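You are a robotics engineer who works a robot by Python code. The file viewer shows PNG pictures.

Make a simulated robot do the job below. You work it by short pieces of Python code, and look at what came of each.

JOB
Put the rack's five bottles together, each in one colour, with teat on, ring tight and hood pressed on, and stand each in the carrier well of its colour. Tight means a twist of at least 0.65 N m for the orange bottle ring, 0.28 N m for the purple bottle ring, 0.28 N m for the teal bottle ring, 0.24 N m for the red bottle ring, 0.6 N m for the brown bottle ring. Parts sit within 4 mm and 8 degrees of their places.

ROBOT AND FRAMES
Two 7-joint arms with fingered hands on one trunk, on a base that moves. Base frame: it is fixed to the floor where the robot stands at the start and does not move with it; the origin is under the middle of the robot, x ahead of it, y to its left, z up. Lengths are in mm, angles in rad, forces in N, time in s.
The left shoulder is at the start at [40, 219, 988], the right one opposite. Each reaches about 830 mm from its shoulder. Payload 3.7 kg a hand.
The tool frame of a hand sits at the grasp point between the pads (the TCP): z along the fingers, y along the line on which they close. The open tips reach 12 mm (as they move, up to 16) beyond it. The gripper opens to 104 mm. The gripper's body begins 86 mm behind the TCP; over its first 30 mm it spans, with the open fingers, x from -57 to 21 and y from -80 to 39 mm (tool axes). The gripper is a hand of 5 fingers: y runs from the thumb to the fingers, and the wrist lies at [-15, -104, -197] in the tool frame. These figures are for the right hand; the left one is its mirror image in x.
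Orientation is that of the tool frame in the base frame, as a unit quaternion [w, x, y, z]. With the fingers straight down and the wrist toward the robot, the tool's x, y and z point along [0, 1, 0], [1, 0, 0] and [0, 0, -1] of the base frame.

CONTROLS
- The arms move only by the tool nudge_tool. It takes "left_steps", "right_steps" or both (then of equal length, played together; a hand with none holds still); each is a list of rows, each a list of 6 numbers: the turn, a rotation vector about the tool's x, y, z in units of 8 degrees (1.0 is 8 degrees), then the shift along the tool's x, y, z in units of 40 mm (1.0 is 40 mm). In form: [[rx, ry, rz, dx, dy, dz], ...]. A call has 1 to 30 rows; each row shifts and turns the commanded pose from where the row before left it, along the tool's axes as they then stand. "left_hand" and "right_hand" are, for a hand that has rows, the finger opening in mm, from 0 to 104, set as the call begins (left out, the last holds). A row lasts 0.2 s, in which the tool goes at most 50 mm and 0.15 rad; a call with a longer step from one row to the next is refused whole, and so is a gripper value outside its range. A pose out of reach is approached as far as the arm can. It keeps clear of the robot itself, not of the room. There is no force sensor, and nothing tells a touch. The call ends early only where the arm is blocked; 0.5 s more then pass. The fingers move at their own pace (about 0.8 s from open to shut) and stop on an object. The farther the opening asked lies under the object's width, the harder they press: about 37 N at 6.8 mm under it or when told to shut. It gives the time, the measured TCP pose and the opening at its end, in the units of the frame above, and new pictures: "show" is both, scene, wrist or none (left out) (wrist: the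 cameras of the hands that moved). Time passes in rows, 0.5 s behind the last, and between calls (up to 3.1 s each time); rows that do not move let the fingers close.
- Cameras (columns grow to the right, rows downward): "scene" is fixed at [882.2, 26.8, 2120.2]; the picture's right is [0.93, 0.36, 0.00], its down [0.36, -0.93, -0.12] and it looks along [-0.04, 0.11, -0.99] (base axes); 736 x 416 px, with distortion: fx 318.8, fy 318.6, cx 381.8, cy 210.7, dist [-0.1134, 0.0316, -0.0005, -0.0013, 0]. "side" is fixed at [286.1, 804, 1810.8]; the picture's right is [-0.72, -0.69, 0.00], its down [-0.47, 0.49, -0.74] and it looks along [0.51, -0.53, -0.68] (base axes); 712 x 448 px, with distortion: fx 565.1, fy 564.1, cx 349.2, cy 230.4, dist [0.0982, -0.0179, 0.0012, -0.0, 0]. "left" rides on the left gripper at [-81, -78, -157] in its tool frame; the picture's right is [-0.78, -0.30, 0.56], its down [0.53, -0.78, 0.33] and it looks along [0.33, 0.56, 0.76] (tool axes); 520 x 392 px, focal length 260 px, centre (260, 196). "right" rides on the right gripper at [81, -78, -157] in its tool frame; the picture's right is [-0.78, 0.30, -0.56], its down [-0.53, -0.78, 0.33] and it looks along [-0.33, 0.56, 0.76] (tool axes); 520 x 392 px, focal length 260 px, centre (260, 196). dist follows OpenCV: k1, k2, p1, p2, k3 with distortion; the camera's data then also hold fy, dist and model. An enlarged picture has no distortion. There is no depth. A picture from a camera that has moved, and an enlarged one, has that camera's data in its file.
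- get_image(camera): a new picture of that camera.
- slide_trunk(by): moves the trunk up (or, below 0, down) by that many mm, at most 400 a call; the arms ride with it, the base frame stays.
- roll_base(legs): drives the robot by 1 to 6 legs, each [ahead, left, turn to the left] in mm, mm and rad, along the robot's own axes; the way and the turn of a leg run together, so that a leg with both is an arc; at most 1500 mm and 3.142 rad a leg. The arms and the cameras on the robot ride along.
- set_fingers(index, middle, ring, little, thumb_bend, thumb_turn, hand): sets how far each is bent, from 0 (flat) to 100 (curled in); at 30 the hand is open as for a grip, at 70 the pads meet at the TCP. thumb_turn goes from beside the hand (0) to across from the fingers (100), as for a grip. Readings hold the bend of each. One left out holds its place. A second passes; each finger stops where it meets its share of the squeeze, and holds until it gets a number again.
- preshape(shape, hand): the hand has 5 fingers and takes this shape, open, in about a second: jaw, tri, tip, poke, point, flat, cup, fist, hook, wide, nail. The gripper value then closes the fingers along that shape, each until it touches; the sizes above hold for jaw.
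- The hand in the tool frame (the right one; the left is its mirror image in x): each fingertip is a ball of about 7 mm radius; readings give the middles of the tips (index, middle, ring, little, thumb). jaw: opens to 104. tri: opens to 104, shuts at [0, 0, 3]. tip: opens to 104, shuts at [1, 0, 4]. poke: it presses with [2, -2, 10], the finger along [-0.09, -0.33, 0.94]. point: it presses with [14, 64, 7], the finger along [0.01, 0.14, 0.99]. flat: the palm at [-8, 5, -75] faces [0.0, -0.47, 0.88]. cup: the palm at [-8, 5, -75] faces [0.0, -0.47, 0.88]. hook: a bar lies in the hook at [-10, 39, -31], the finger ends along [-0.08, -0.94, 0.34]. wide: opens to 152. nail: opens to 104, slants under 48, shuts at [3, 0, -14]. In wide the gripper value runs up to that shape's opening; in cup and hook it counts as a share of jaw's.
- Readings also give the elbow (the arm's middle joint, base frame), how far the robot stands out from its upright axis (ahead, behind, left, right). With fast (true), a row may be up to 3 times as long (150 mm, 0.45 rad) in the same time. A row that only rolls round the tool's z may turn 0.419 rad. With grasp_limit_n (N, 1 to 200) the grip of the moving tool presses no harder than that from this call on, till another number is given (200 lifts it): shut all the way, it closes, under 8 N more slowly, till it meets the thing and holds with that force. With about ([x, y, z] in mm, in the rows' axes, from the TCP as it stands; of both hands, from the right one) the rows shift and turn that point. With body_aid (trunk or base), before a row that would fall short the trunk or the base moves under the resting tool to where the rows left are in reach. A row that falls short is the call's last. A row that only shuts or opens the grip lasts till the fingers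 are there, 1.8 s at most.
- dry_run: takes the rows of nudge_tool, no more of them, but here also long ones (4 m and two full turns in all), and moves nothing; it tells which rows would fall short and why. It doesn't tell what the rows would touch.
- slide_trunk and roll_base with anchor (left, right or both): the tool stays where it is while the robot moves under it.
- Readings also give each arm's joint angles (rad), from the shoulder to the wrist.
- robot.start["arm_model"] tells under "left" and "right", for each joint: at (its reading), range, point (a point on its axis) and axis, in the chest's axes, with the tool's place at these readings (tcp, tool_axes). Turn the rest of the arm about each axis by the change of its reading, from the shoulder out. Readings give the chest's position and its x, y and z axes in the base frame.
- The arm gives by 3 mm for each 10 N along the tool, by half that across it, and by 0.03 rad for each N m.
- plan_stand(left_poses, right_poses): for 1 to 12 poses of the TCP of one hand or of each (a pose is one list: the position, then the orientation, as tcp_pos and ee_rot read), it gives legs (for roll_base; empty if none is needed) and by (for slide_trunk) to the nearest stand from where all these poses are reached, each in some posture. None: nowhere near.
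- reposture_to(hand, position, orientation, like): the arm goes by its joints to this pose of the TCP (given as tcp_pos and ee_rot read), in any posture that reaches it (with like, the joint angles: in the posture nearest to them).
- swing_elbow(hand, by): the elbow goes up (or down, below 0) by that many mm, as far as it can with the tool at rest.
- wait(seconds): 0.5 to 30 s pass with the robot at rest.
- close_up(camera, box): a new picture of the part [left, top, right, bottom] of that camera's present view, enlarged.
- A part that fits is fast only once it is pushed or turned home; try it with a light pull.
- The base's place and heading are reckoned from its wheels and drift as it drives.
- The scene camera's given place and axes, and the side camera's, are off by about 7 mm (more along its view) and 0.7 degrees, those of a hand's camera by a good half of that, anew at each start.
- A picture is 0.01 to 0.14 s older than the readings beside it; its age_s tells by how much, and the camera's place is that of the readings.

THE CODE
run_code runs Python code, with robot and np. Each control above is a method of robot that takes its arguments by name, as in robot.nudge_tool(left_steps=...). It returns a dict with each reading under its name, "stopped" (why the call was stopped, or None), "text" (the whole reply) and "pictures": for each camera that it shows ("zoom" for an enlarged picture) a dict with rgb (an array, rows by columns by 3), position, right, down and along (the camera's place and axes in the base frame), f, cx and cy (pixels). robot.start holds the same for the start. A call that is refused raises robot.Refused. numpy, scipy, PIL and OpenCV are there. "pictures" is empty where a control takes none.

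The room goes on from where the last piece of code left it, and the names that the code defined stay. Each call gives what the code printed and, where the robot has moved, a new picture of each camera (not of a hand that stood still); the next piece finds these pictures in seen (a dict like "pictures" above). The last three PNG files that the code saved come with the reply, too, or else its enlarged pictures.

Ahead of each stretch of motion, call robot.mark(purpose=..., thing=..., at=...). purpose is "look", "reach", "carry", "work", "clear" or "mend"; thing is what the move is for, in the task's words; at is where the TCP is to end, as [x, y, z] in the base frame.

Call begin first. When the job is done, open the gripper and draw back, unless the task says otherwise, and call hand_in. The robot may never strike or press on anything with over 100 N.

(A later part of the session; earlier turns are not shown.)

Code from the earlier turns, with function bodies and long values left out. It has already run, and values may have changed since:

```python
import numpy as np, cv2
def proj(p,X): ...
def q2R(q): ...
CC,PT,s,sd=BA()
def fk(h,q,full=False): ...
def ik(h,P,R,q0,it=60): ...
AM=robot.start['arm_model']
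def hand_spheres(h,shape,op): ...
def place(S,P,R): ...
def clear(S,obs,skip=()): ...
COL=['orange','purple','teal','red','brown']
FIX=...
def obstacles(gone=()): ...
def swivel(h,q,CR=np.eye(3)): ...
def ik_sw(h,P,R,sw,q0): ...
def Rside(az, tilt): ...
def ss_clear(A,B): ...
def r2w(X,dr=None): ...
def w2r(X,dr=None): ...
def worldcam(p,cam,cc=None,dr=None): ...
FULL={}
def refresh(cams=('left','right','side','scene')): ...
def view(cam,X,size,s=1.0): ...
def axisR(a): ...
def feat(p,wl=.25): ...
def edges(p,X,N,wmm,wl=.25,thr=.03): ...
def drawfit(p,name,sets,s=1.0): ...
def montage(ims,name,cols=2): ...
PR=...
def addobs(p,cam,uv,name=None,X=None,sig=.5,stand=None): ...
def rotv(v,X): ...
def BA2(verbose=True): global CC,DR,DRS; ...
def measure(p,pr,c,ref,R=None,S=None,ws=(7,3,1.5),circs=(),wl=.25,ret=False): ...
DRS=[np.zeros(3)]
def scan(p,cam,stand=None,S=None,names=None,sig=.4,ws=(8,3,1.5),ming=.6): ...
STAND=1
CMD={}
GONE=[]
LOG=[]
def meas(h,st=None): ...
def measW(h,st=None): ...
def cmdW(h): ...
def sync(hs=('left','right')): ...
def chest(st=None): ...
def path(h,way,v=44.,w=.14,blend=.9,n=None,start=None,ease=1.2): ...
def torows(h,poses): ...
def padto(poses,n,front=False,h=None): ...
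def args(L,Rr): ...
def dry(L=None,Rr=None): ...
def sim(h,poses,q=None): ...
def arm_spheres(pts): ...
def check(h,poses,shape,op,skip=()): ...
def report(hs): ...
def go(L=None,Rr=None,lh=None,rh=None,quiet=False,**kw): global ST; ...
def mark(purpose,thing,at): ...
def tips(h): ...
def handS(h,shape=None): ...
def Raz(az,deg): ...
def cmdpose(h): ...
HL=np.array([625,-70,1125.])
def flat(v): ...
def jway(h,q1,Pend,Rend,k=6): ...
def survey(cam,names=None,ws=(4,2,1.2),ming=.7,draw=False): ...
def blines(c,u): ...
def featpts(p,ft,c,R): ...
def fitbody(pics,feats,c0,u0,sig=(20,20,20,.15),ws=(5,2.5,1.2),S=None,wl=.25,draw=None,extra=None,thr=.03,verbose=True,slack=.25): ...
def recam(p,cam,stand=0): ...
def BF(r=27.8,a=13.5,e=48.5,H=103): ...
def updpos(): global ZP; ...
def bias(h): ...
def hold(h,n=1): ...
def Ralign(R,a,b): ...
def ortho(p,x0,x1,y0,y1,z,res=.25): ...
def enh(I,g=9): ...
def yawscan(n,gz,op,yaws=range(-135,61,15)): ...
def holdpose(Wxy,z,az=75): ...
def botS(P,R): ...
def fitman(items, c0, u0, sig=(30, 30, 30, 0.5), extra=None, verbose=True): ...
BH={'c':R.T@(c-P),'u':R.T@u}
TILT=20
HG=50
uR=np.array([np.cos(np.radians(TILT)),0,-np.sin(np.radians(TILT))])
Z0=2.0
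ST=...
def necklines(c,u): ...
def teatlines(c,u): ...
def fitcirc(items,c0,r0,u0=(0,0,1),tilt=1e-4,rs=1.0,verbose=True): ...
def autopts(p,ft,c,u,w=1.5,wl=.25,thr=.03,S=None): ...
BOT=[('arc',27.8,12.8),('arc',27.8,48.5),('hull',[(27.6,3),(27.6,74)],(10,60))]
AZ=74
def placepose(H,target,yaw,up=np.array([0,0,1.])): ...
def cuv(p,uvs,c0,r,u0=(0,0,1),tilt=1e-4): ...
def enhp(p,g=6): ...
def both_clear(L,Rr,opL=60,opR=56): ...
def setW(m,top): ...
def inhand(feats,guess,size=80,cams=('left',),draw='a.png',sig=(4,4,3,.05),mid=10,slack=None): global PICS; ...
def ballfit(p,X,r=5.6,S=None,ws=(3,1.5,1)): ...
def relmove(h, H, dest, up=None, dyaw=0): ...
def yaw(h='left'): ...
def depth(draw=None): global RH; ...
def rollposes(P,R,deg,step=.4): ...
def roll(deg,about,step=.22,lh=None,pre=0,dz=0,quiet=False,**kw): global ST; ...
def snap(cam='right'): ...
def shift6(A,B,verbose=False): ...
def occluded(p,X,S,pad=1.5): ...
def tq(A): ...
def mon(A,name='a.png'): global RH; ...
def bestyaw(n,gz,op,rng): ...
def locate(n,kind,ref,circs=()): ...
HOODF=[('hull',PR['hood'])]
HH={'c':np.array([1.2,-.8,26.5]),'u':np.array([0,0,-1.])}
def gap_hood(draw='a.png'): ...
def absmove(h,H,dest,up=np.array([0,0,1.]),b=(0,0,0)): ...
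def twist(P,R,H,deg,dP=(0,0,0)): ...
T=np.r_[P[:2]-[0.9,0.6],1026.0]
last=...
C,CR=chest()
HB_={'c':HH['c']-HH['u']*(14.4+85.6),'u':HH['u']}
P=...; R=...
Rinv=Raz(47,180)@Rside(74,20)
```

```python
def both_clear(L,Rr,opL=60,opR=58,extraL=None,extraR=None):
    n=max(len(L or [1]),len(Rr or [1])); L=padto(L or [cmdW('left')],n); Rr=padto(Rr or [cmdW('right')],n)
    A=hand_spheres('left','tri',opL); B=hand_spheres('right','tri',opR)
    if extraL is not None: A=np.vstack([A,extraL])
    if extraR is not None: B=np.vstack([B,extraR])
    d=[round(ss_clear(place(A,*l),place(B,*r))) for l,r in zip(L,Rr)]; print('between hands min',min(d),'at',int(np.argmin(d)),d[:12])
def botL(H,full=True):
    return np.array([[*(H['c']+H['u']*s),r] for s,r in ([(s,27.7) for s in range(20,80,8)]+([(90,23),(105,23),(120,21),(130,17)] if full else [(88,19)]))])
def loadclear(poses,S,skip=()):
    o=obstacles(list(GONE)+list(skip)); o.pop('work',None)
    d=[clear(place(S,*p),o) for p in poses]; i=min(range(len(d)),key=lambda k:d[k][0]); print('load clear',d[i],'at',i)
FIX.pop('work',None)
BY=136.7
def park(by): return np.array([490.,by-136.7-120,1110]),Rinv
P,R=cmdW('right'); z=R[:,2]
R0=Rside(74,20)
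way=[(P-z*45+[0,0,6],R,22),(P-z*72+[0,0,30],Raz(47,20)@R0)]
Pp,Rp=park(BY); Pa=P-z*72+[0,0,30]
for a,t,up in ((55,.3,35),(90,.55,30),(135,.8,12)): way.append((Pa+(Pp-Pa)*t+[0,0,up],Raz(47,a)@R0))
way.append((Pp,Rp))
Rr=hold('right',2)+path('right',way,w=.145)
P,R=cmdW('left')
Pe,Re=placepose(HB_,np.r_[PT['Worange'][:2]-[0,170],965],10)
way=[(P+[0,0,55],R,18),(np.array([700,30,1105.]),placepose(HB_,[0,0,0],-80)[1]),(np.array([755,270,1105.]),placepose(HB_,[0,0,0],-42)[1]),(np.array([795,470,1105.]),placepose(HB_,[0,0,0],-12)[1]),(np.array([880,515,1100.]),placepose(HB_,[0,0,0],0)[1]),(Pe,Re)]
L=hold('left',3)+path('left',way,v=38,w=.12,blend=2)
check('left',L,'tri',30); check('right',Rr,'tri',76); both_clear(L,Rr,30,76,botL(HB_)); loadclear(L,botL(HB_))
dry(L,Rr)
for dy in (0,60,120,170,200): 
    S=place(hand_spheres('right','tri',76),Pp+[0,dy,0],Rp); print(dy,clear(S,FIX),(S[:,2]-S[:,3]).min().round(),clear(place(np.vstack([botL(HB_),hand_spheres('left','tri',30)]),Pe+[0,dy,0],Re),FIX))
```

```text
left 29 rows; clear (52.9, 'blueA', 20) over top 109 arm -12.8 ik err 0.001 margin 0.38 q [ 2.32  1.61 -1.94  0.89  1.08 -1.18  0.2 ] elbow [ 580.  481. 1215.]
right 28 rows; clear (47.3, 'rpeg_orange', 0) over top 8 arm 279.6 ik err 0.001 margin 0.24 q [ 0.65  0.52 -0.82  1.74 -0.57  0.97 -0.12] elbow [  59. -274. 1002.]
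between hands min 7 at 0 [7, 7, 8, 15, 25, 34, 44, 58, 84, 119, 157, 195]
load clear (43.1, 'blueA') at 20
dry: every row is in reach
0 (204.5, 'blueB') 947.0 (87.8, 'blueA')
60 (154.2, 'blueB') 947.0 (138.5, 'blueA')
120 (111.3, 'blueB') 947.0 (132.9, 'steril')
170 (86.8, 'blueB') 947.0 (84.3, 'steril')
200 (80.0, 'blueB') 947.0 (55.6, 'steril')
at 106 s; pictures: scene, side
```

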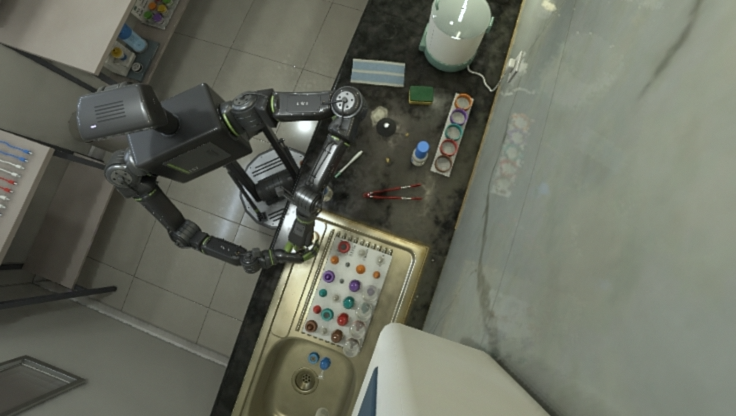

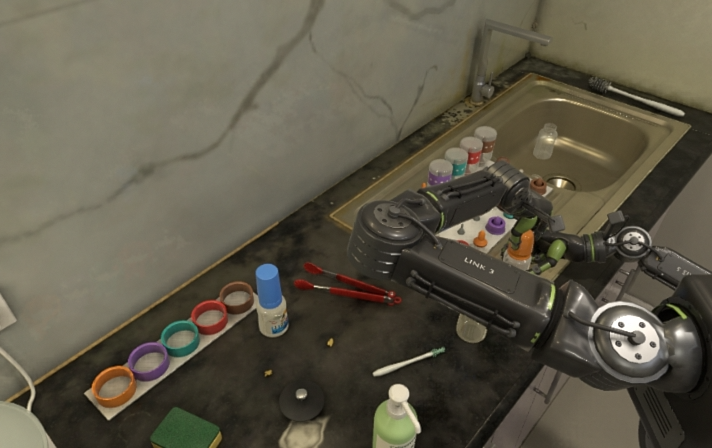

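```python
s=sim('left',L)
for i,x in enumerate(s):
    if i%2==0: print(i,L[i][0].round(),'elbow',x[2][3].round(),'wrist',x[2][5].round(),clear(arm_spheres(x[2]),FIX),x[0].round(2))
print(s[0][2][1])
print(robot.dry_run(**args(L,Rr))['text'])
print([(np.round(x['left_elbow']).tolist(),round(swivel('left',np.array(x['left_joint angles'])))) for x in LOG[::2]])
```

```text
0 [ 608.  -40. 1026.] elbow [ 645.  362. 1271.] wrist [ 624.   74. 1218.] (101.2, 'blueB') [ 2.02  1.13 -2.1   2.11  1.57 -0.68  0.03]
2 [ 608.  -40. 1026.] elbow [ 645.  362. 1271.] wrist [ 624.   74. 1218.] (101.2, 'blueB') [ 2.02  1.13 -2.1   2.11  1.57 -0.68  0.03]
4 [ 608.  -40. 1042.] elbow [ 644.  364. 1276.] wrist [ 624.   74. 1234.] (116.9, 'blueB') [ 2.05  1.14 -2.08  2.11  1.62 -0.72  0.01]
6 [ 612.  -37. 1075.] elbow [ 640.  370. 1284.] wrist [ 627.   78. 1267.] (123.6, 'soap') [ 2.12  1.15 -2.04  2.09  1.71 -0.8  -0.01]
8 [ 658.   -2. 1094.] elbow [ 627.  404. 1274.] wrist [ 653.  112. 1287.] (112.0, 'soap') [ 2.19  1.26 -2.04  2.06  1.69 -0.91  0.01]
10 [ 703.   50. 1105.] elbow [ 609.  441. 1252.] wrist [ 675.  159. 1298.] (92.8, 'soap') [ 2.26  1.41 -2.04  2.04  1.63 -1.04  0.06]
12 [ 721.  121. 1105.] elbow [ 577.  485. 1209.] wrist [ 672.  222. 1299.] (49.0, 'soap') [ 2.34  1.63 -2.01  2.11  1.52 -1.21  0.13]
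14 [ 737.  192. 1105.] elbow [ 542.  511. 1166.] wrist [ 669.  282. 1299.] (8.7, 'soap') [ 2.38  1.83 -1.93  2.12  1.44 -1.37  0.13]
16 [ 753.  264. 1105.] elbow [ 512.  524. 1135.] wrist [ 669.  338. 1299.] (-11.0, 'soap') [ 2.39  1.97 -1.82  2.09  1.36 -1.5   0.11]
18 [ 768.  336. 1105.] elbow [ 489.  531. 1115.] wrist [ 672.  393. 1299.] (-11.0, 'soap') [ 2.39  2.07 -1.72  2.02  1.28 -1.58  0.08]
20 [ 783.  408. 1105.] elbow [ 474.  535. 1107.] wrist [ 677.  446. 1299.] (-4.2, 'soap') [ 2.38  2.13 -1.62  1.91  1.19 -1.62  0.04]
22 [ 807.  472. 1104.] elbow [ 475.  537. 1111.] wrist [ 697.  490. 1298.] (-2.6, 'soap') [ 2.36  2.12 -1.58  1.74  1.08 -1.61  0.02]
24 [ 869.  507. 1101.] elbow [ 508.  528. 1139.] wrist [ 757.  507. 1294.] (-5.1, 'soap') [ 2.36  1.98 -1.65  1.46  0.99 -1.48  0.06]
26 [ 940.  513. 1096.] elbow [ 555.  504. 1184.] wrist [ 829.  498. 1289.] (25.3, 'soap') [ 2.35  1.76 -1.83  1.11  0.99 -1.3   0.16]
28 [ 975.  511. 1093.] elbow [ 580.  481. 1215.] wrist [ 865.  489. 1287.] (54.8, 'soap') [ 2.32  1.61 -1.94  0.89  1.08 -1.18  0.2 ]
[ 347.445  265.15  1216.588]
every row is in reach
left fingertips at the last pose, as now bent (base frame): [[996.0, 503.0, 1090.0], [994.0, 523.0, 1092.0], [963.0, 526.0, 1162.0], [960.0, 537.0, 1167.0], [947.0, 504.0, 1090.0]]
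right fingertips at the last pose, as now bent (base frame): [[482.0, -90.0, 1103.0], [477.0, -92.0, 1120.0], [421.0, -149.0, 1112.0], [413.0, -152.0, 1121.0], [500.0, -149.0, 1111.0]]
[([653.0, 232.0, 1283.0], -9), ([662.0, 234.0, 1192.0], -5), ([663.0, 284.0, 1218.0], -17), ([660.0, 284.0, 1221.0], -17), ([655.0, 239.0, 1161.0], -14), ([652.0, 238.0, 1143.0], -12), ([646.0, 358.0, 1191.0], -7), ([645.0, 359.0, 1188.0], -6), ([655.0, 287.0, 1156.0], -3), ([651.0, 195.0, 1271.0], 12), ([645.0, 190.0, 1286.0], 18), ([636.0, 148.0, 1266.0], 17), ([652.0, 337.0, 1257.0], 11), ([636.0, 151.0, 1260.0], 16), ([652.0, 327.0, 1266.0], 13), ([648.0, 344.0, 1261.0], 13), ([648.0, 347.0, 1264.0], 13), ([649.0, 341.0, 1258.0], 12), ([661.0, 233.0, 1249.0], 25), ([644.0, 342.0, 1289.0], 14), ([644.0, 342.0, 1289.0], 14), ([643.0, 345.0, 1284.0], 14), ([642.0, 359.0, 1277.0], 13), ([640.0, 360.0, 1273.0], 12)]
at 106 s; pictures: scene, side
```

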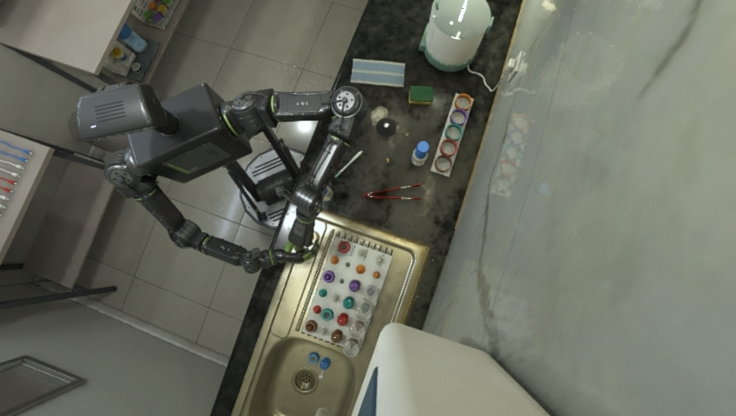

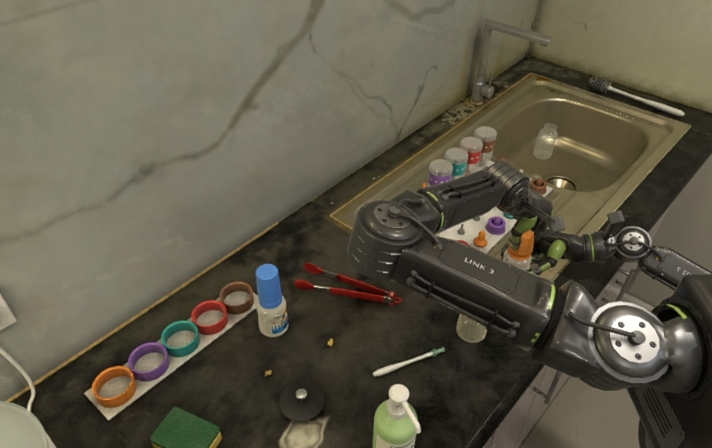

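```python
P,R=cmdW('left')
Ry=lambda y:placepose(HB_,[0,0,0],y)[1]
way=[(P+[0,0,55],R,18),(np.array([715,15,1105.]),Ry(-80)),(np.array([850,130,1105.]),Ry(-50)),(np.array([965,280,1102.]),Ry(-20)),(np.array([988,400,1098.]),Ry(-2)),(Pe,Re)]
L=hold('left',3)+path('left',way,v=38,w=.12,blend=2)
check('left',L,'tri',30); both_clear(L,Rr,30,76,botL(HB_)); loadclear(L,botL(HB_)); dry(L,Rr)
s=sim('left',L)
for i,x in enumerate(s):
    if i%3==0 or i==len(s)-1:
        q=ik_sw('left',CR.T@(w2r(L[i][0])-C),CR.T@L[i][1],-30,x[0])[0]; pts=r2w(fk('left',q,True)[2]@CR.T+C)
        print(i,L[i][0].round(),'elbow',x[2][3].round(),round(swivel('left',x[0])),clear(arm_spheres(x[2]),FIX),'worst',pts[3].round(),clear(arm_spheres(pts),FIX))
```

```text
left 28 rows; clear (49.9, 'blueA', 23) over top 109 arm 54.0 ik err 0.001 margin 0.40 q [ 2.38  1.61 -2.    0.89  1.08 -1.18  0.2 ] elbow [ 580.  481. 1214.]
between hands min 7 at 0 [7, 7, 8, 15, 25, 34, 43, 53, 78, 111, 150, 191]
load clear (42.8, 'blueA') at 23
dry: every row is in reach
0 [ 608.  -40. 1026.] elbow [ 645.  362. 1271.] 12 (101.2, 'blueB') worst [ 629.  338. 1090.] (18.1, 'soap')
3 [ 608.  -40. 1030.] elbow [ 645.  363. 1273.] 12 (104.9, 'blueB') worst [ 631.  338. 1092.] (19.6, 'soap')
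6 [ 613.  -37. 1075.] elbow [ 640.  370. 1284.] 9 (123.9, 'soap') worst [ 643.  330. 1120.] (37.4, 'soap')
9 [ 696.    6. 1100.] elbow [ 627.  405. 1274.] 4 (111.6, 'soap') worst [ 640.  365. 1141.] (22.6, 'soap')
12 [ 783.   73. 1105.] elbow [ 612.  437. 1254.] -2 (95.1, 'soap') worst [ 626.  402. 1149.] (5.4, 'soap')
15 [ 863.  147. 1105.] elbow [ 603.  452. 1242.] -5 (82.3, 'soap') worst [ 617.  423. 1158.] (4.4, 'soap')
18 [ 930.  234. 1103.] elbow [ 600.  458. 1237.] -7 (76.8, 'soap') worst [ 612.  435. 1169.] (12.5, 'soap')
21 [ 975.  332. 1100.] elbow [ 598.  460. 1235.] -9 (74.6, 'soap') worst [ 609.  443. 1182.] (24.1, 'soap')
24 [ 983.  440. 1096.] elbow [ 588.  473. 1223.] -14 (63.0, 'soap') worst [ 596.  461. 1192.] (31.8, 'soap')
27 [ 975.  511. 1093.] elbow [ 580.  481. 1214.] -21 (54.0, 'soap') worst [ 583.  478. 1203.] (43.0, 'soap')
at 106 s; pictures: scene, side
```

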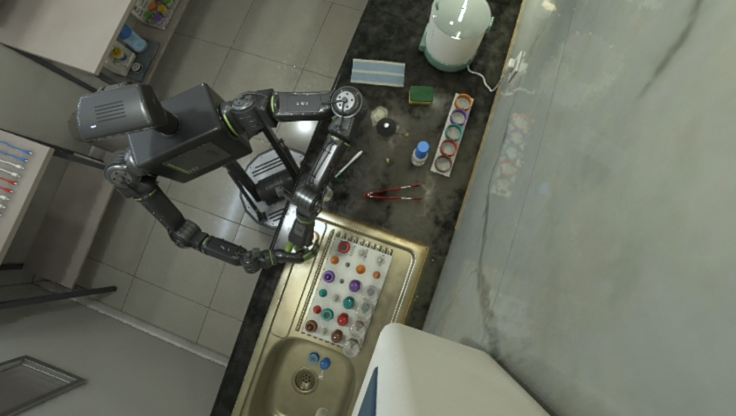

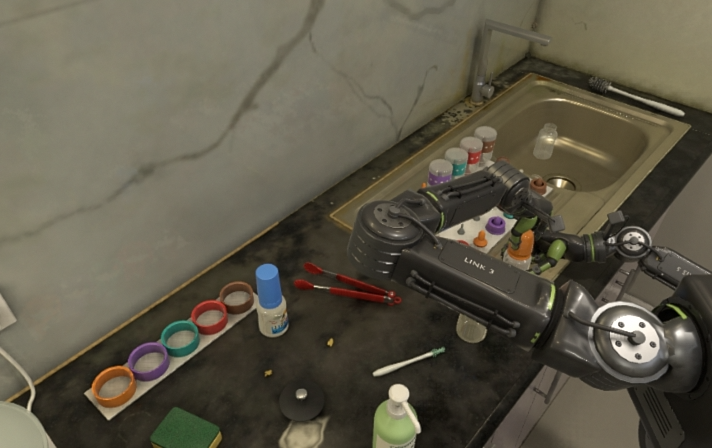

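```python
mark('carry','orange bottle',Pe)
go(L,Rr,rh=76)
refresh(['left']); HH=inhand(HOODF,HH,size=150,mid=-20)
```

```text
t 113.5 stopped None chest z 1215.7
  left [ 974.4  511.4 1094.9] err [-0.5  0.1  1.9] rot err mrad [2. 1. 1.] grip 28.6 q [ 2.09  1.61 -1.72  0.9   1.09 -1.19  0.21] elbow [ 579.  481. 1221.]
  right [ 490.4 -119.2 1109.9] err [ 0.4  0.8 -0.1] rot err mrad [ 2.  3. -1.] grip 74.8 q [ 0.65  0.52 -0.82  1.74 -0.57  0.96 -0.11] elbow [  52. -275.  996.]
fit [ 968.2  508.5 1072.4] axis [0.078, 0.005, 0.997] sd [0.4 0.5 0.9] [1.7 1.1] feat(pic,j,n,good,bias) [(0, 0, 74, 57, 0.06)]
in hand [-3.9 -7.5 22. ] [ 0.084  0.116 -0.99 ]
at 114 s; pictures: scene, right, left, side, a.png
```

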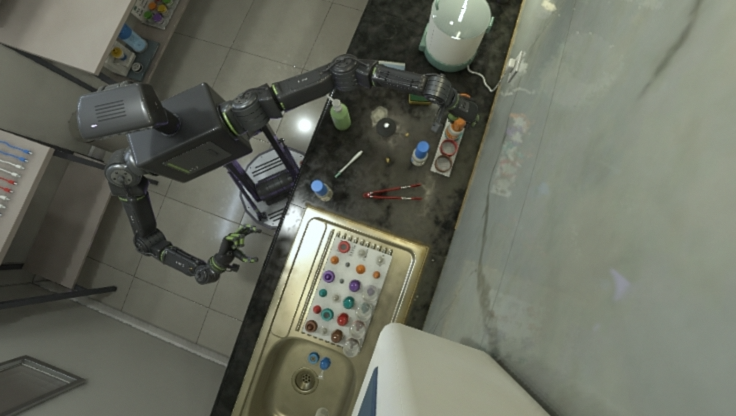

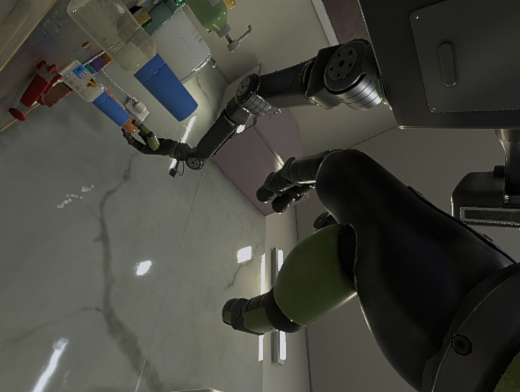

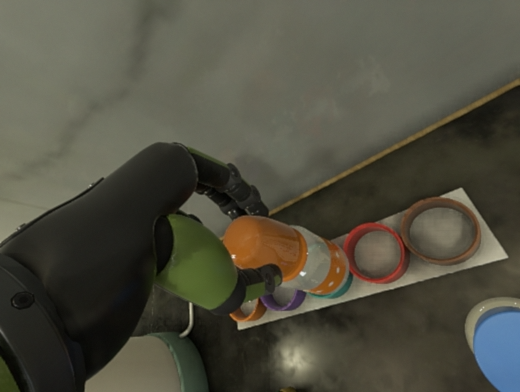

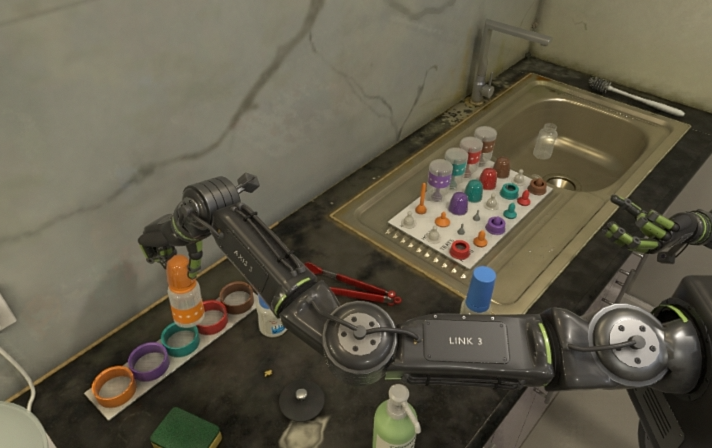

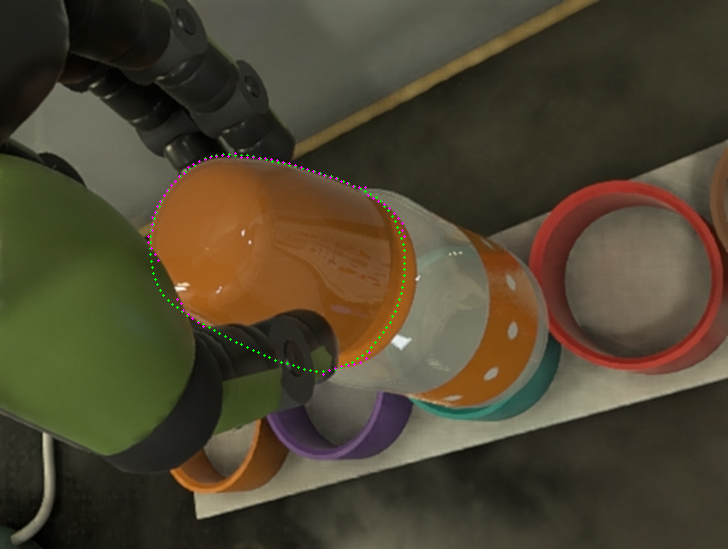

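```python
HH={'c':np.array([-1.4,-2.2,28.]),'u':np.array([0.077,0.032,-0.997])}
HOODZ=100.0
ASM=[('arc',27.8,12.8),('arc',27.8,48.5),('hull',[(27.6,3),(27.6,74)],(10,60)),('hull',[(r,z+85.6) for r,z in PR['ring'][:3]]+[(r,z+HOODZ) for r,z in PR['hood']]),('arc',22.7,HOODZ)]
HB_={'c':HH['c']-HH['u']*HOODZ,'u':HH['u']}
def asmfit(H,cams=('left','side'),draw='a.png',slack=1.0,ws=(4,2,1.2)):
    refresh(cams); P,R=measW('left'); c=P+R@H['c']; u=R@H['u']; S=handS('left')
    pics=[view(cam,c+u*70,175,1.4) for cam in cams]
    c,u=fitbody(pics,ASM,c,u,sig=(5,5,3,.04),S=S,draw=draw,ws=ws,slack=slack if len(cams)>1 else .25)
    Hn={'c':R.T@(c-P),'u':R.T@u}; print('in hand',Hn['c'].round(1),Hn['u'].round(3),'hood',(Hn['c']+Hn['u']*HOODZ).round(1)); return Hn
H1=asmfit(HB_,('left',)); H2=asmfit(HB_,('left','side'),'b.png')
WELLF=[('circ',29.3,0),('hull',[(33.4,0),(33.4,-24)],(-1,1))]
def wellfit(n,cam='left',S=None,draw='c.png',ws=(5,2.5,1.2),sig=(10,10,.3,.002),feats=None):
    p=view(cam,PT[n],110,1.4); c,u=fitbody([p],feats or WELLF,PT[n],[0,0,1],sig=sig,S=S,draw=draw,ws=ws); return p,c
p,c=wellfit('Wbrown',sig=(10,10,10,.002)); print(c-PT['Wbrown'])
```

```text
fit [969.6 518.5 965.8] axis [0.041, -0.025, 0.999] sd [0.3 0.3 0.5] [0.2 0.1] feat(pic,j,n,good,bias) [(0, 0, 25, 20, -0.0), (0, 1, 10, 3, 0.6), (0, 2, 26, 17, -0.23), (0, 3, 93, 76, -0.07), (0, 4, 19, 15, 0.15)]
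in hand [ -4.3  -8.5 129. ] [ 0.061  0.076 -0.995] hood [ 1.9 -0.9 29.5]
fit [972.4 521.4 966.7] axis [0.015, -0.058, 0.998] sd [0.6 0.6 0.6] [0.1 0.1] feat(pic,j,n,good,bias) [(0, 0, 24, 22, -0.12), (0, 1, 25, 1, -0.76), (0, 2, 24, 12, 0.12), (0, 3, 93, 68, 0.1), (0, 4, 19, 15, 0.19), (1, 0, 31, 31, -0.04), (1, 1, 31, 2, -0.82), (1, 2, 34, 17, 0.09), (1, 3, 86, 60, 0.29), (1, 4, 20, 12, 0.07)]
in hand [ -1.8  -5.3 128.5] [ 0.034  0.044 -0.998] hood [ 1.5 -0.9 28.6]
fit [983.5 409.7 930.5] axis [-0.0, -0.0, 1.0] sd [0.3 0.2 0.6] [0.1 0.1] feat(pic,j,n,good,bias) [(0, 0, 48, 48, -0.01), (0, 1, 73, 72, 0.02)]
[ 2.29  -1.006 -2.255]
at 114 s; pictures: a.png, b.png, c.png
```

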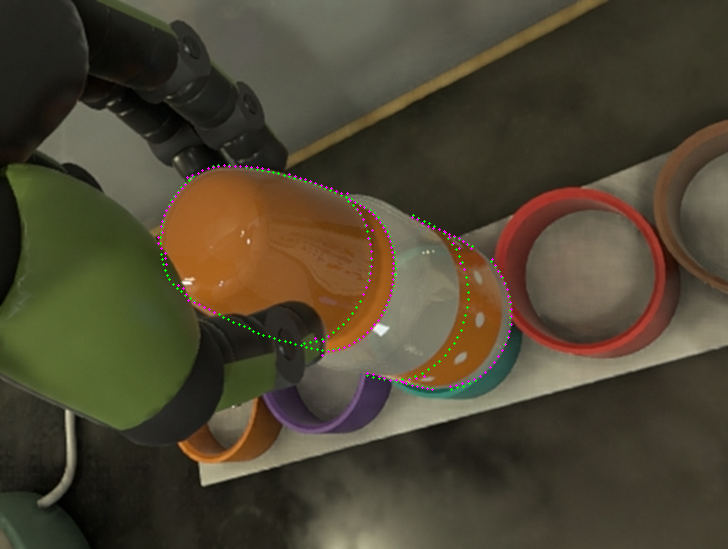

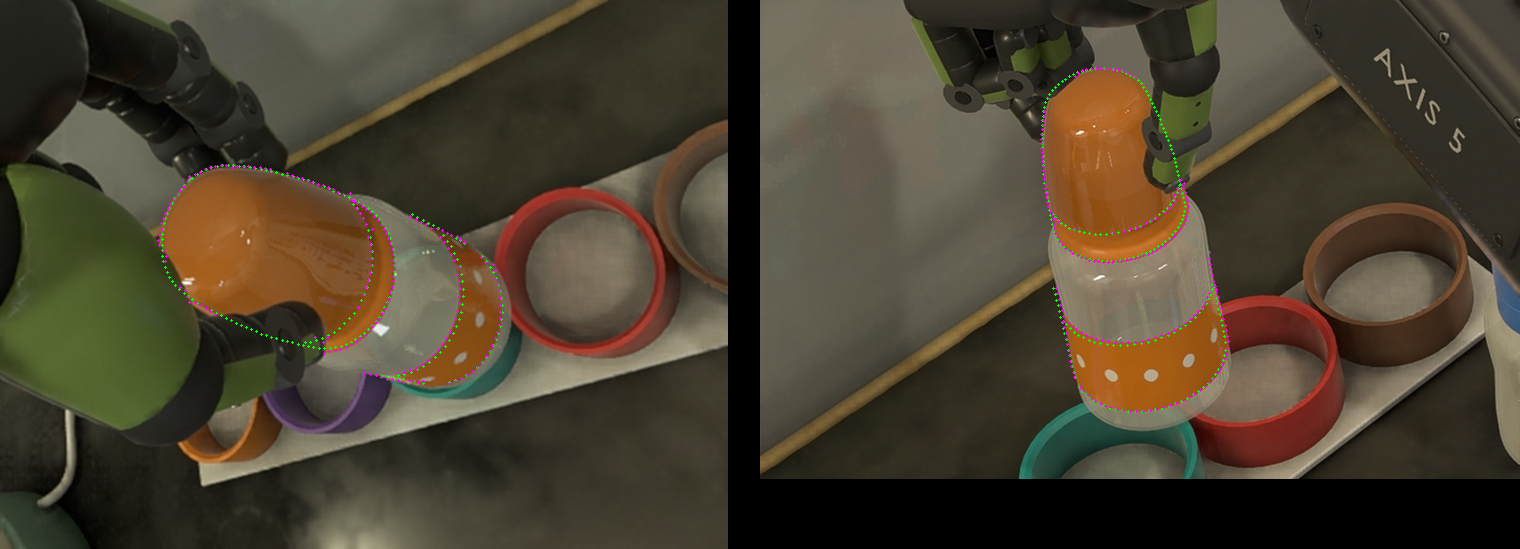

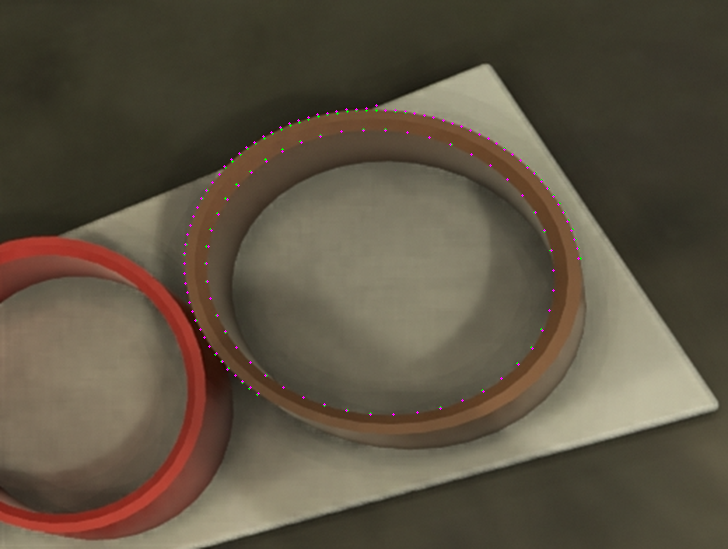

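```python
ASM[1]=('arc',27.8,47.5); BOT[1]=('arc',27.8,47.5)
HB_=H2
WN=['W'+c for c in COL]; print(COL)
def wellobs(cam,names,S=None,draw=None,ws=(5,2.5,1.2)):
    refresh([cam]); P=worldcam(FULL[cam],cam); out=[]; ims=[]
    for n in names:
        X=PT[n]; uv=proj(P,X)[0]; H,W=P['rgb'].shape[:2]
        if not(15<uv[0]<W-15 and 15<uv[1]<H-15) or (S is not None and occluded(P,X[None],S)[0]): continue
        p=view(cam,X,110,1.0); c,u=fitbody([p],WELLF,X,[0,0,1],sig=(10,10,.3,.002),S=S,ws=ws,verbose=False)
        uv=proj(p,c)[0]; addobs(p,cam,uv,name=n,sig=.4); out.append((n,(c-X).round(1).tolist()))
        ims.append(drawfit(p,None,[(proj(p,featpts(p,ft,c,np.eye(3))[0]+c),(0,255,0)) for ft in WELLF]))
    print(cam,out)
    if draw: montage(ims,draw,3)
def loadS(): return np.vstack([handS('left'),place(botL(HB_),*measW('left'))])
wellobs('left',['Wbrown','Wred'],loadS())
def base_to(x,y,th=-0.798,**kw):
    global ST,STAND
    bx,by,h=ST['robot x, y, heading']; d=np.array([x-bx,y-by]); c,s=np.cos(h),np.sin(h)
    r=robot.roll_base(legs=[[float(d@[c,s]),float(d@[-s,c]),0.0]],**kw); ST=r; LOG.append(r); STAND+=1; DRS.append(DRS[-1].copy())
    for hh in ('left','right'): CMD[hh]=cmdpose(hh)[:2]
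    print('base',r['robot x, y, heading']); report(['left','right'])
mark('carry','orange bottle',measW('left')[0]+[0,162,0])
base_to(155.3,136.7+162)
```

```text
['orange', 'purple', 'teal', 'red', 'brown']
left [('Wbrown', [1.9, -0.9, -0.3]), ('Wred', [2.0, -1.6, -0.1])]
base [153.5, 298.6, -0.798]
t 115.6 stopped None chest z 1217.7
  left [ 970.7  671.6 1095. ] err [0.2 0.3 0.7] rot err mrad [ 1.  0. -0.] grip 28.9 q [ 2.09  1.61 -1.72  0.9   1.09 -1.19  0.21] elbow [ 573.  641. 1218.]
  right [ 486.6   41.4 1110.5] err [-0.2  2.   0.2] rot err mrad [-2.  2. -1.] grip 74.8 q [ 0.65  0.52 -0.82  1.74 -0.57  0.96 -0.11] elbow [  52. -113. 1000.]
at 116 s; pictures: scene, right, left, side, 498_zoom.png, 499_zoom.png
```

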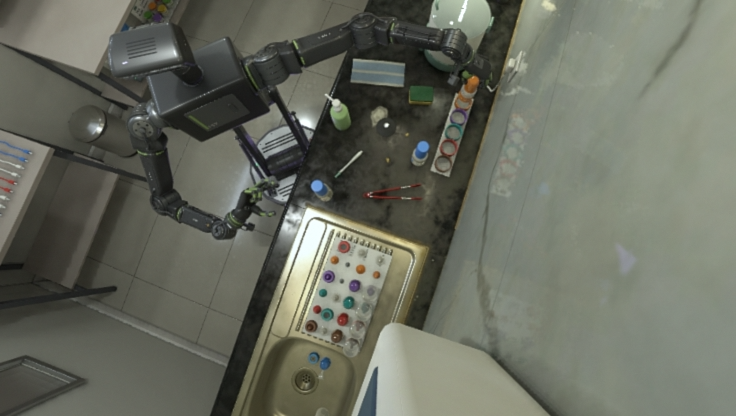

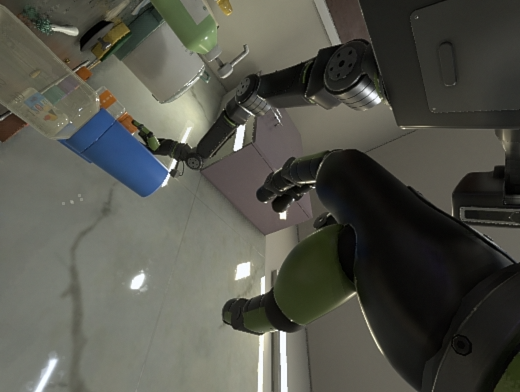

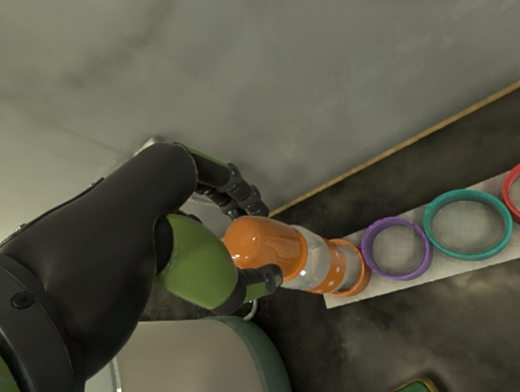

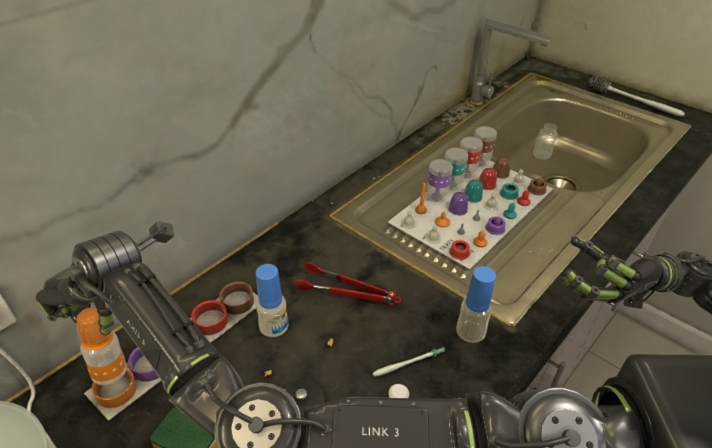

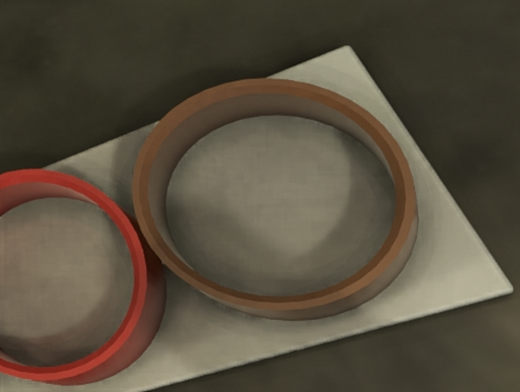

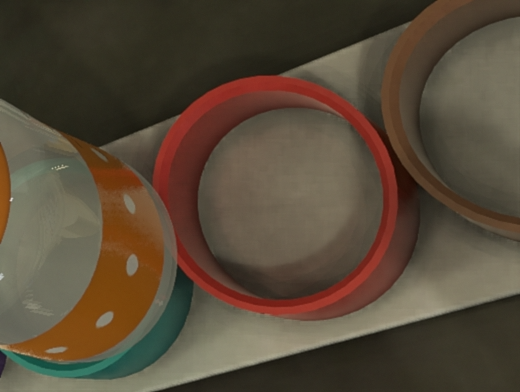

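```python
wellobs('left',['Wpurple','Wteal'],loadS(),draw='c.png',ws=(8,4,2,1.2))
BA2(); updpos()
print({n:PT[n].round(1).tolist() for n in WN})
HB_=asmfit(HB_,('left','side'),'a.png')
def wellgap(n,draw='b.png',cams=('left','side')):
    """well centre as each camera sees it, and the bottle's base as the same camera sees it"""
    P,R=measW('left'); c0=P+R@HB_['c']; u0=R@HB_['u']; S=handS('left'); ims=[]; refresh(cams); rays=[]
    for cam in cams:
        p=view(cam,(PT[n]+c0+u0*40)/2,130,1.4)
        cb,ub=fitbody([p],ASM[:3],c0,u0,sig=(3,3,.5,.003),S=S,ws=(3,1.5,1.2),verbose=False)
        Sb=np.vstack([S,[[*(cb+ub*s),26.5] for s in range(14,90,6)],[[*(cb+ub*4+[18*np.cos(a),18*np.sin(a),0]),9] for a in np.arange(0,6.28,.4)]])
        cw,_=fitbody([p],[('circ',29.3,0),('hull',[(33.4,0),(33.4,-24)],(-1,1)),('arc',33.4,-.3)],PT[n],[0,0,1],sig=(4,4,.3,.002),S=Sb,ws=(2.,1.5,1.2),verbose=False)
        print(cam,'bottle base',cb.round(1),'well',cw.round(1),'bottle-well',(cb-cw).round(1))
        ims.append(drawfit(p,None,[(proj(p,featpts(p,ft,cw,np.eye(3))[0]+cw),(0,255,255)) for ft in WELLF]+[(proj(p,featpts(p,ft,cb,axisR(ub))[0]@axisR(ub).T+cb),(0,255,0)) for ft in ASM[:3]]))
        rays.append((cb-cw,p['along']))
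    montage(ims,draw); return rays
wellgap('Worange')
```

```text
left [('Wpurple', [0.3, -1.0, -0.1]), ('Wteal', [0.4, -1.2, -0.1])]
scene [ 0.38  0.07 -0.37] [ -9.    3.6 -10.6] sd [0.13 0.15 0.09] [3.1 2.6 1.1] rms 0.6
side [ 0.1  -0.52 -0.21] [-6.3 -1.   1. ] sd [0.08 0.09 0.09] [1.9 1.7 1.6] rms 0.38
left [ 0.42 -0.06 -0.01] [ 4.3  1.2 -1.1] sd [0.08 0.08 0.07] [0.5 0.5 0.6] rms 0.45
right [ 0.15  0.11 -0.28] [ 0.7 -1.7 -0.7] sd [0.09 0.09 0.07] [0.7 0.6 0.7] rms 0.57
drift [1.678 3.402] 0.0014
outliers [('Rteal', 'right', np.int64(0), [3.2, 1.3]), ('Rbrown', 'right', np.int64(0), [0.3, 2.6])]
{'Worange': [974.1, 681.5, 932.5], 'Wpurple': [976.0, 613.7, 932.5], 'Wteal': [977.6, 546.0, 932.5], 'Wred': [979.8, 477.8, 932.5], 'Wbrown': [981.5, 410.2, 932.6]}
fit [969.7 680.  968.8] axis [0.001, -0.06, 0.998] sd [0.6 0.6 0.6] [0.1 0.1] feat(pic,j,n,good,bias) [(0, 0, 24, 22, -0.24), (0, 1, 25, 2, -1.01), (0, 2, 24, 12, 0.01), (0, 3, 94, 67, 0.26), (0, 4, 14, 11, 0.39), (1, 0, 31, 31, -0.15), (1, 1, 31, 1, -0.8), (1, 2, 31, 14, 0.07), (1, 3, 73, 50, 0.26), (1, 4, 24, 21, -0.01)]
in hand [ -3.5  -5.1 126.3] [ 0.033  0.03  -0.999] hood [-0.1 -2.  26.4]
left bottle base [969.3 680.2 968.9] well [974.6 682.  932.5] bottle-well [-5.3 -1.7 36.4]
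side bottle base [969.9 680.1 968.9] well [975.3 681.4 932.5] bottle-well [-5.3 -1.3 36.5]
at 116 s; pictures: c.png, a.png, b.png
```

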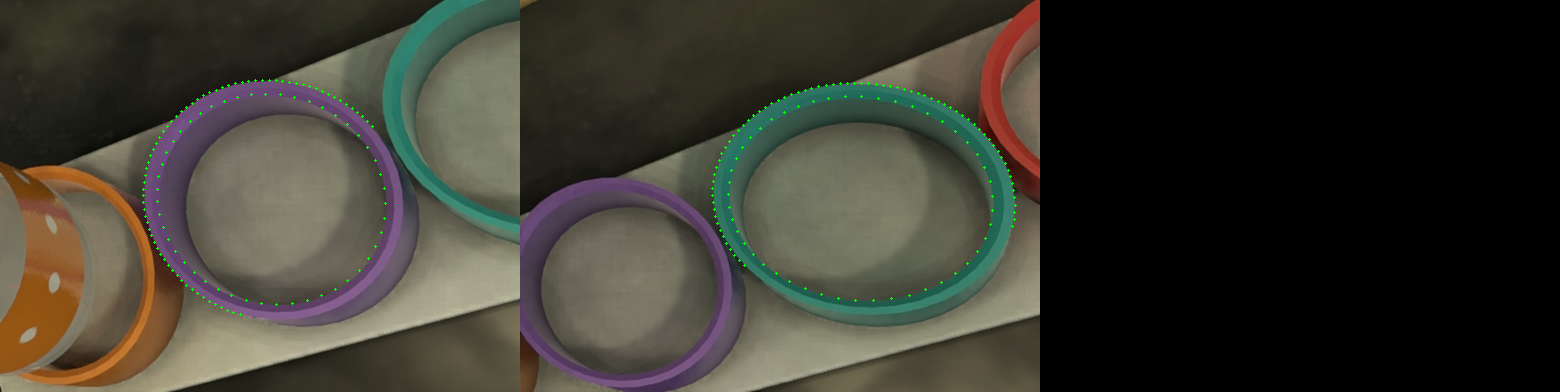

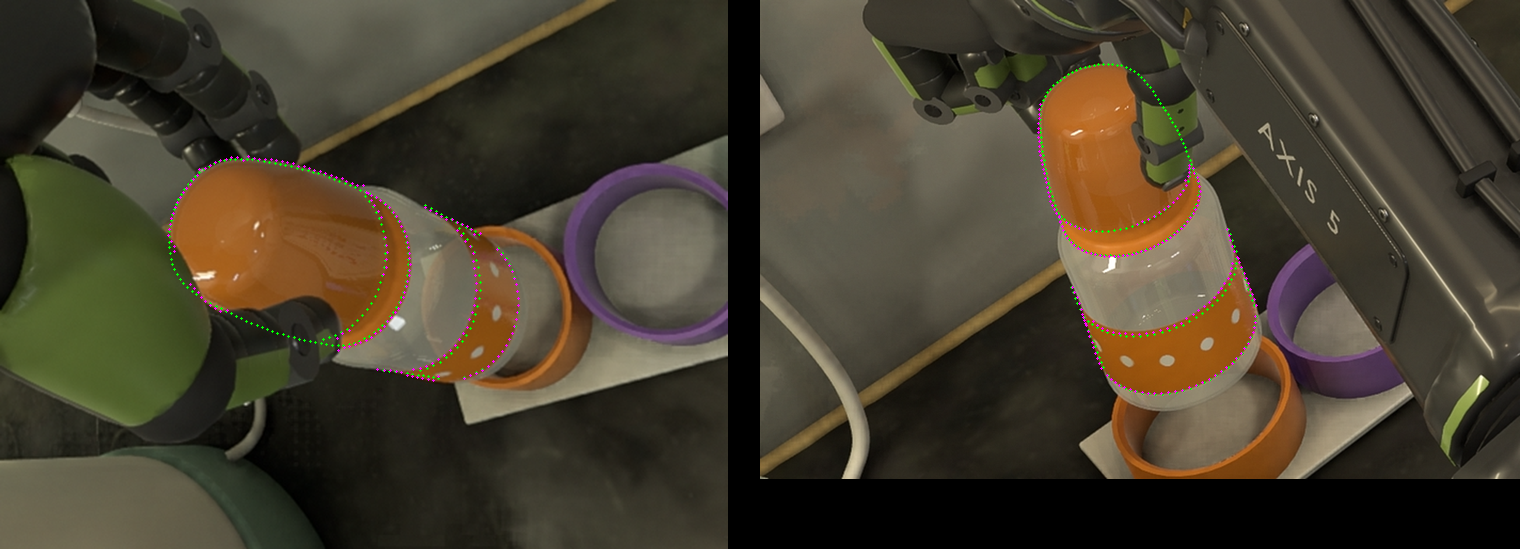

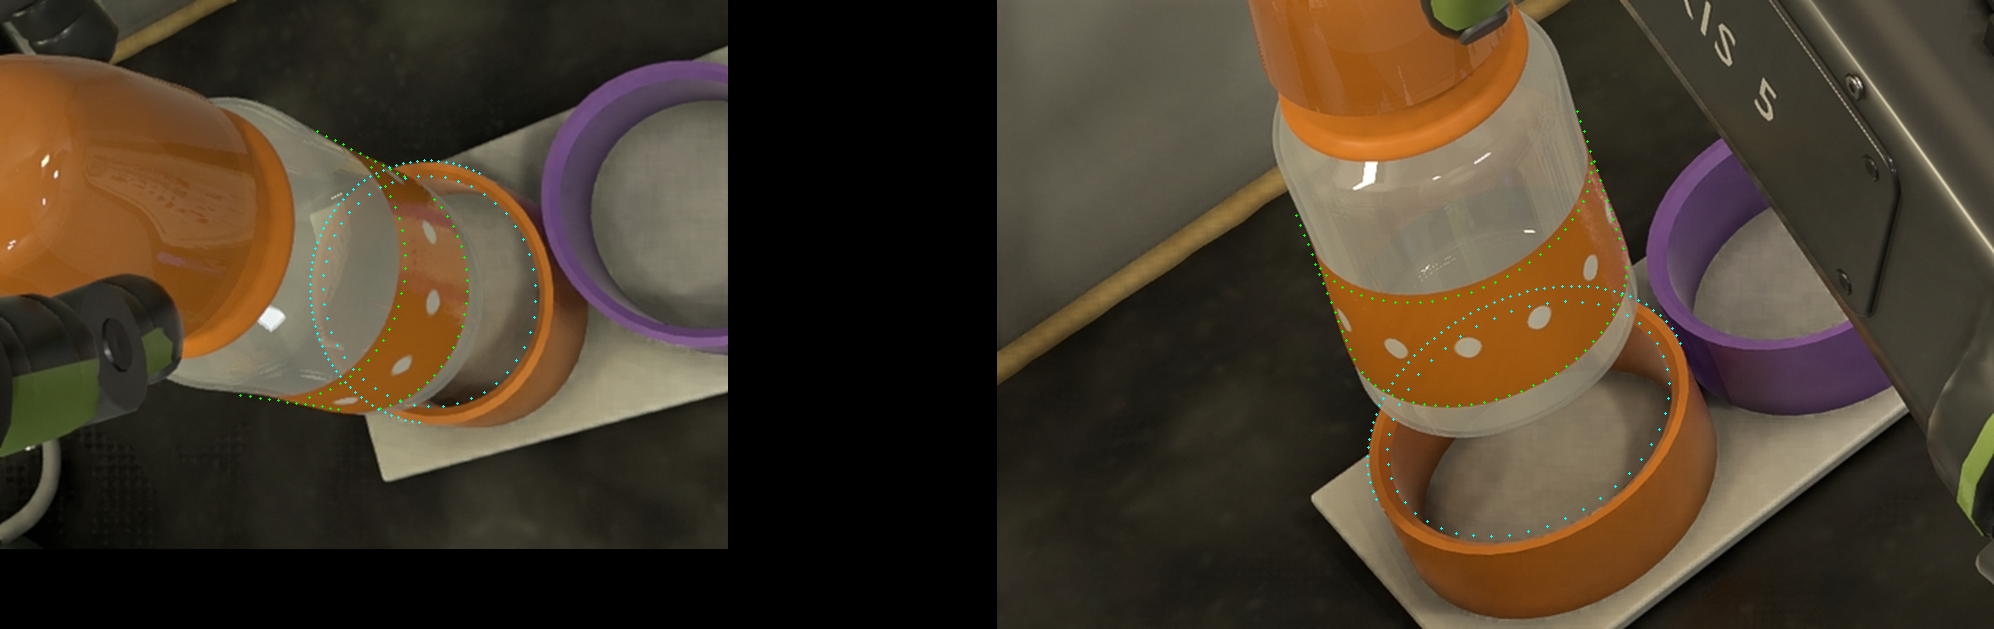

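```python
ASM[1]=('arc',27.8,49.3); BOT[1]=('arc',27.8,49.3)
HB_=asmfit(HB_,('left','side'),None); rr=wellgap('Worange')
P,R=measW('left'); cb=P+R@HB_['c']; d=np.mean([r[0] for r in rr],0); tgt=cb-d
UP=np.array([0,0,1.])
P1,R1=relmove('left',HB_,tgt+[0,0,12],UP); P2,R2=relmove('left',HB_,np.r_[tgt[:2],tgt[2]-25.2-.5],UP)
L=path('left',[(P1,R1,12),(P2,R2,8)],w=.03)
check('left',L,'tri',30)
mark('carry','orange bottle',P2); go(L)
HB2=asmfit(HB_,('left','side'),'a.png')
```

```text
fit [969.9 680.1 968.6] axis [0.003, -0.061, 0.998] sd [0.6 0.6 0.7] [0.1 0.1] feat(pic,j,n,good,bias) [(0, 0, 24, 23, -0.12), (0, 1, 25, 11, -0.64), (0, 2, 24, 12, 0.06), (0, 3, 94, 58, 0.29), (0, 4, 13, 10, 0.41), (1, 0, 31, 31, -0.09), (1, 1, 31, 20, -0.38), (1, 2, 31, 16, 0.05), (1, 3, 73, 48, 0.35), (1, 4, 24, 20, 0.08)]
in hand [ -3.4  -4.8 126.5] [ 0.032  0.032 -0.999] hood [-0.2 -1.7 26.6]
left bottle base [969.3 680.6 968.8] well [974.6 682.  932.5] bottle-well [-5.3 -1.4 36.3]
side bottle base [970.2 680.1 968.7] well [975.3 681.3 932.5] bottle-well [-5.1 -1.2 36.3]
left 9 rows; clear (65.4, 'steril', 8) over top 116 arm 75.5 ik err 0.001 margin 0.69 q [ 1.99  1.63 -1.87  0.83  1.31 -0.97  0.21] elbow [ 573.  650. 1210.]
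t 118.4 stopped None chest z 1216.7
  left [ 974.6  680.6 1032.4] err [-1.2 -0.1 -0.2] rot err mrad [ 5. -0. -1.] grip 28.6 q [ 1.96  1.63 -1.84  0.83  1.32 -0.97  0.2 ] elbow [ 568.  643. 1210.]
fit [975.4 681.7 908. ] axis [-0.012, -0.001, 1.0] sd [0.7 0.7 0.6] [0.1 0.1] feat(pic,j,n,good,bias) [(0, 0, 24, 8, 0.25), (0, 1, 24, 8, -0.94), (0, 2, 24, 13, 0.09), (0, 3, 93, 72, 0.03), (0, 4, 14, 10, 0.09), (1, 0, 20, 7, -0.64), (1, 1, 31, 25, -0.18), (1, 2, 30, 21, -0.08), (1, 3, 64, 44, 0.33), (1, 4, 20, 14, 0.05)]
in hand [ -3.4  -3.1 124.3] [ 0.037  0.021 -0.999] hood [ 0.3 -1.  24.4]
at 118 s; pictures: scene, left, side, b.png, a.png
```

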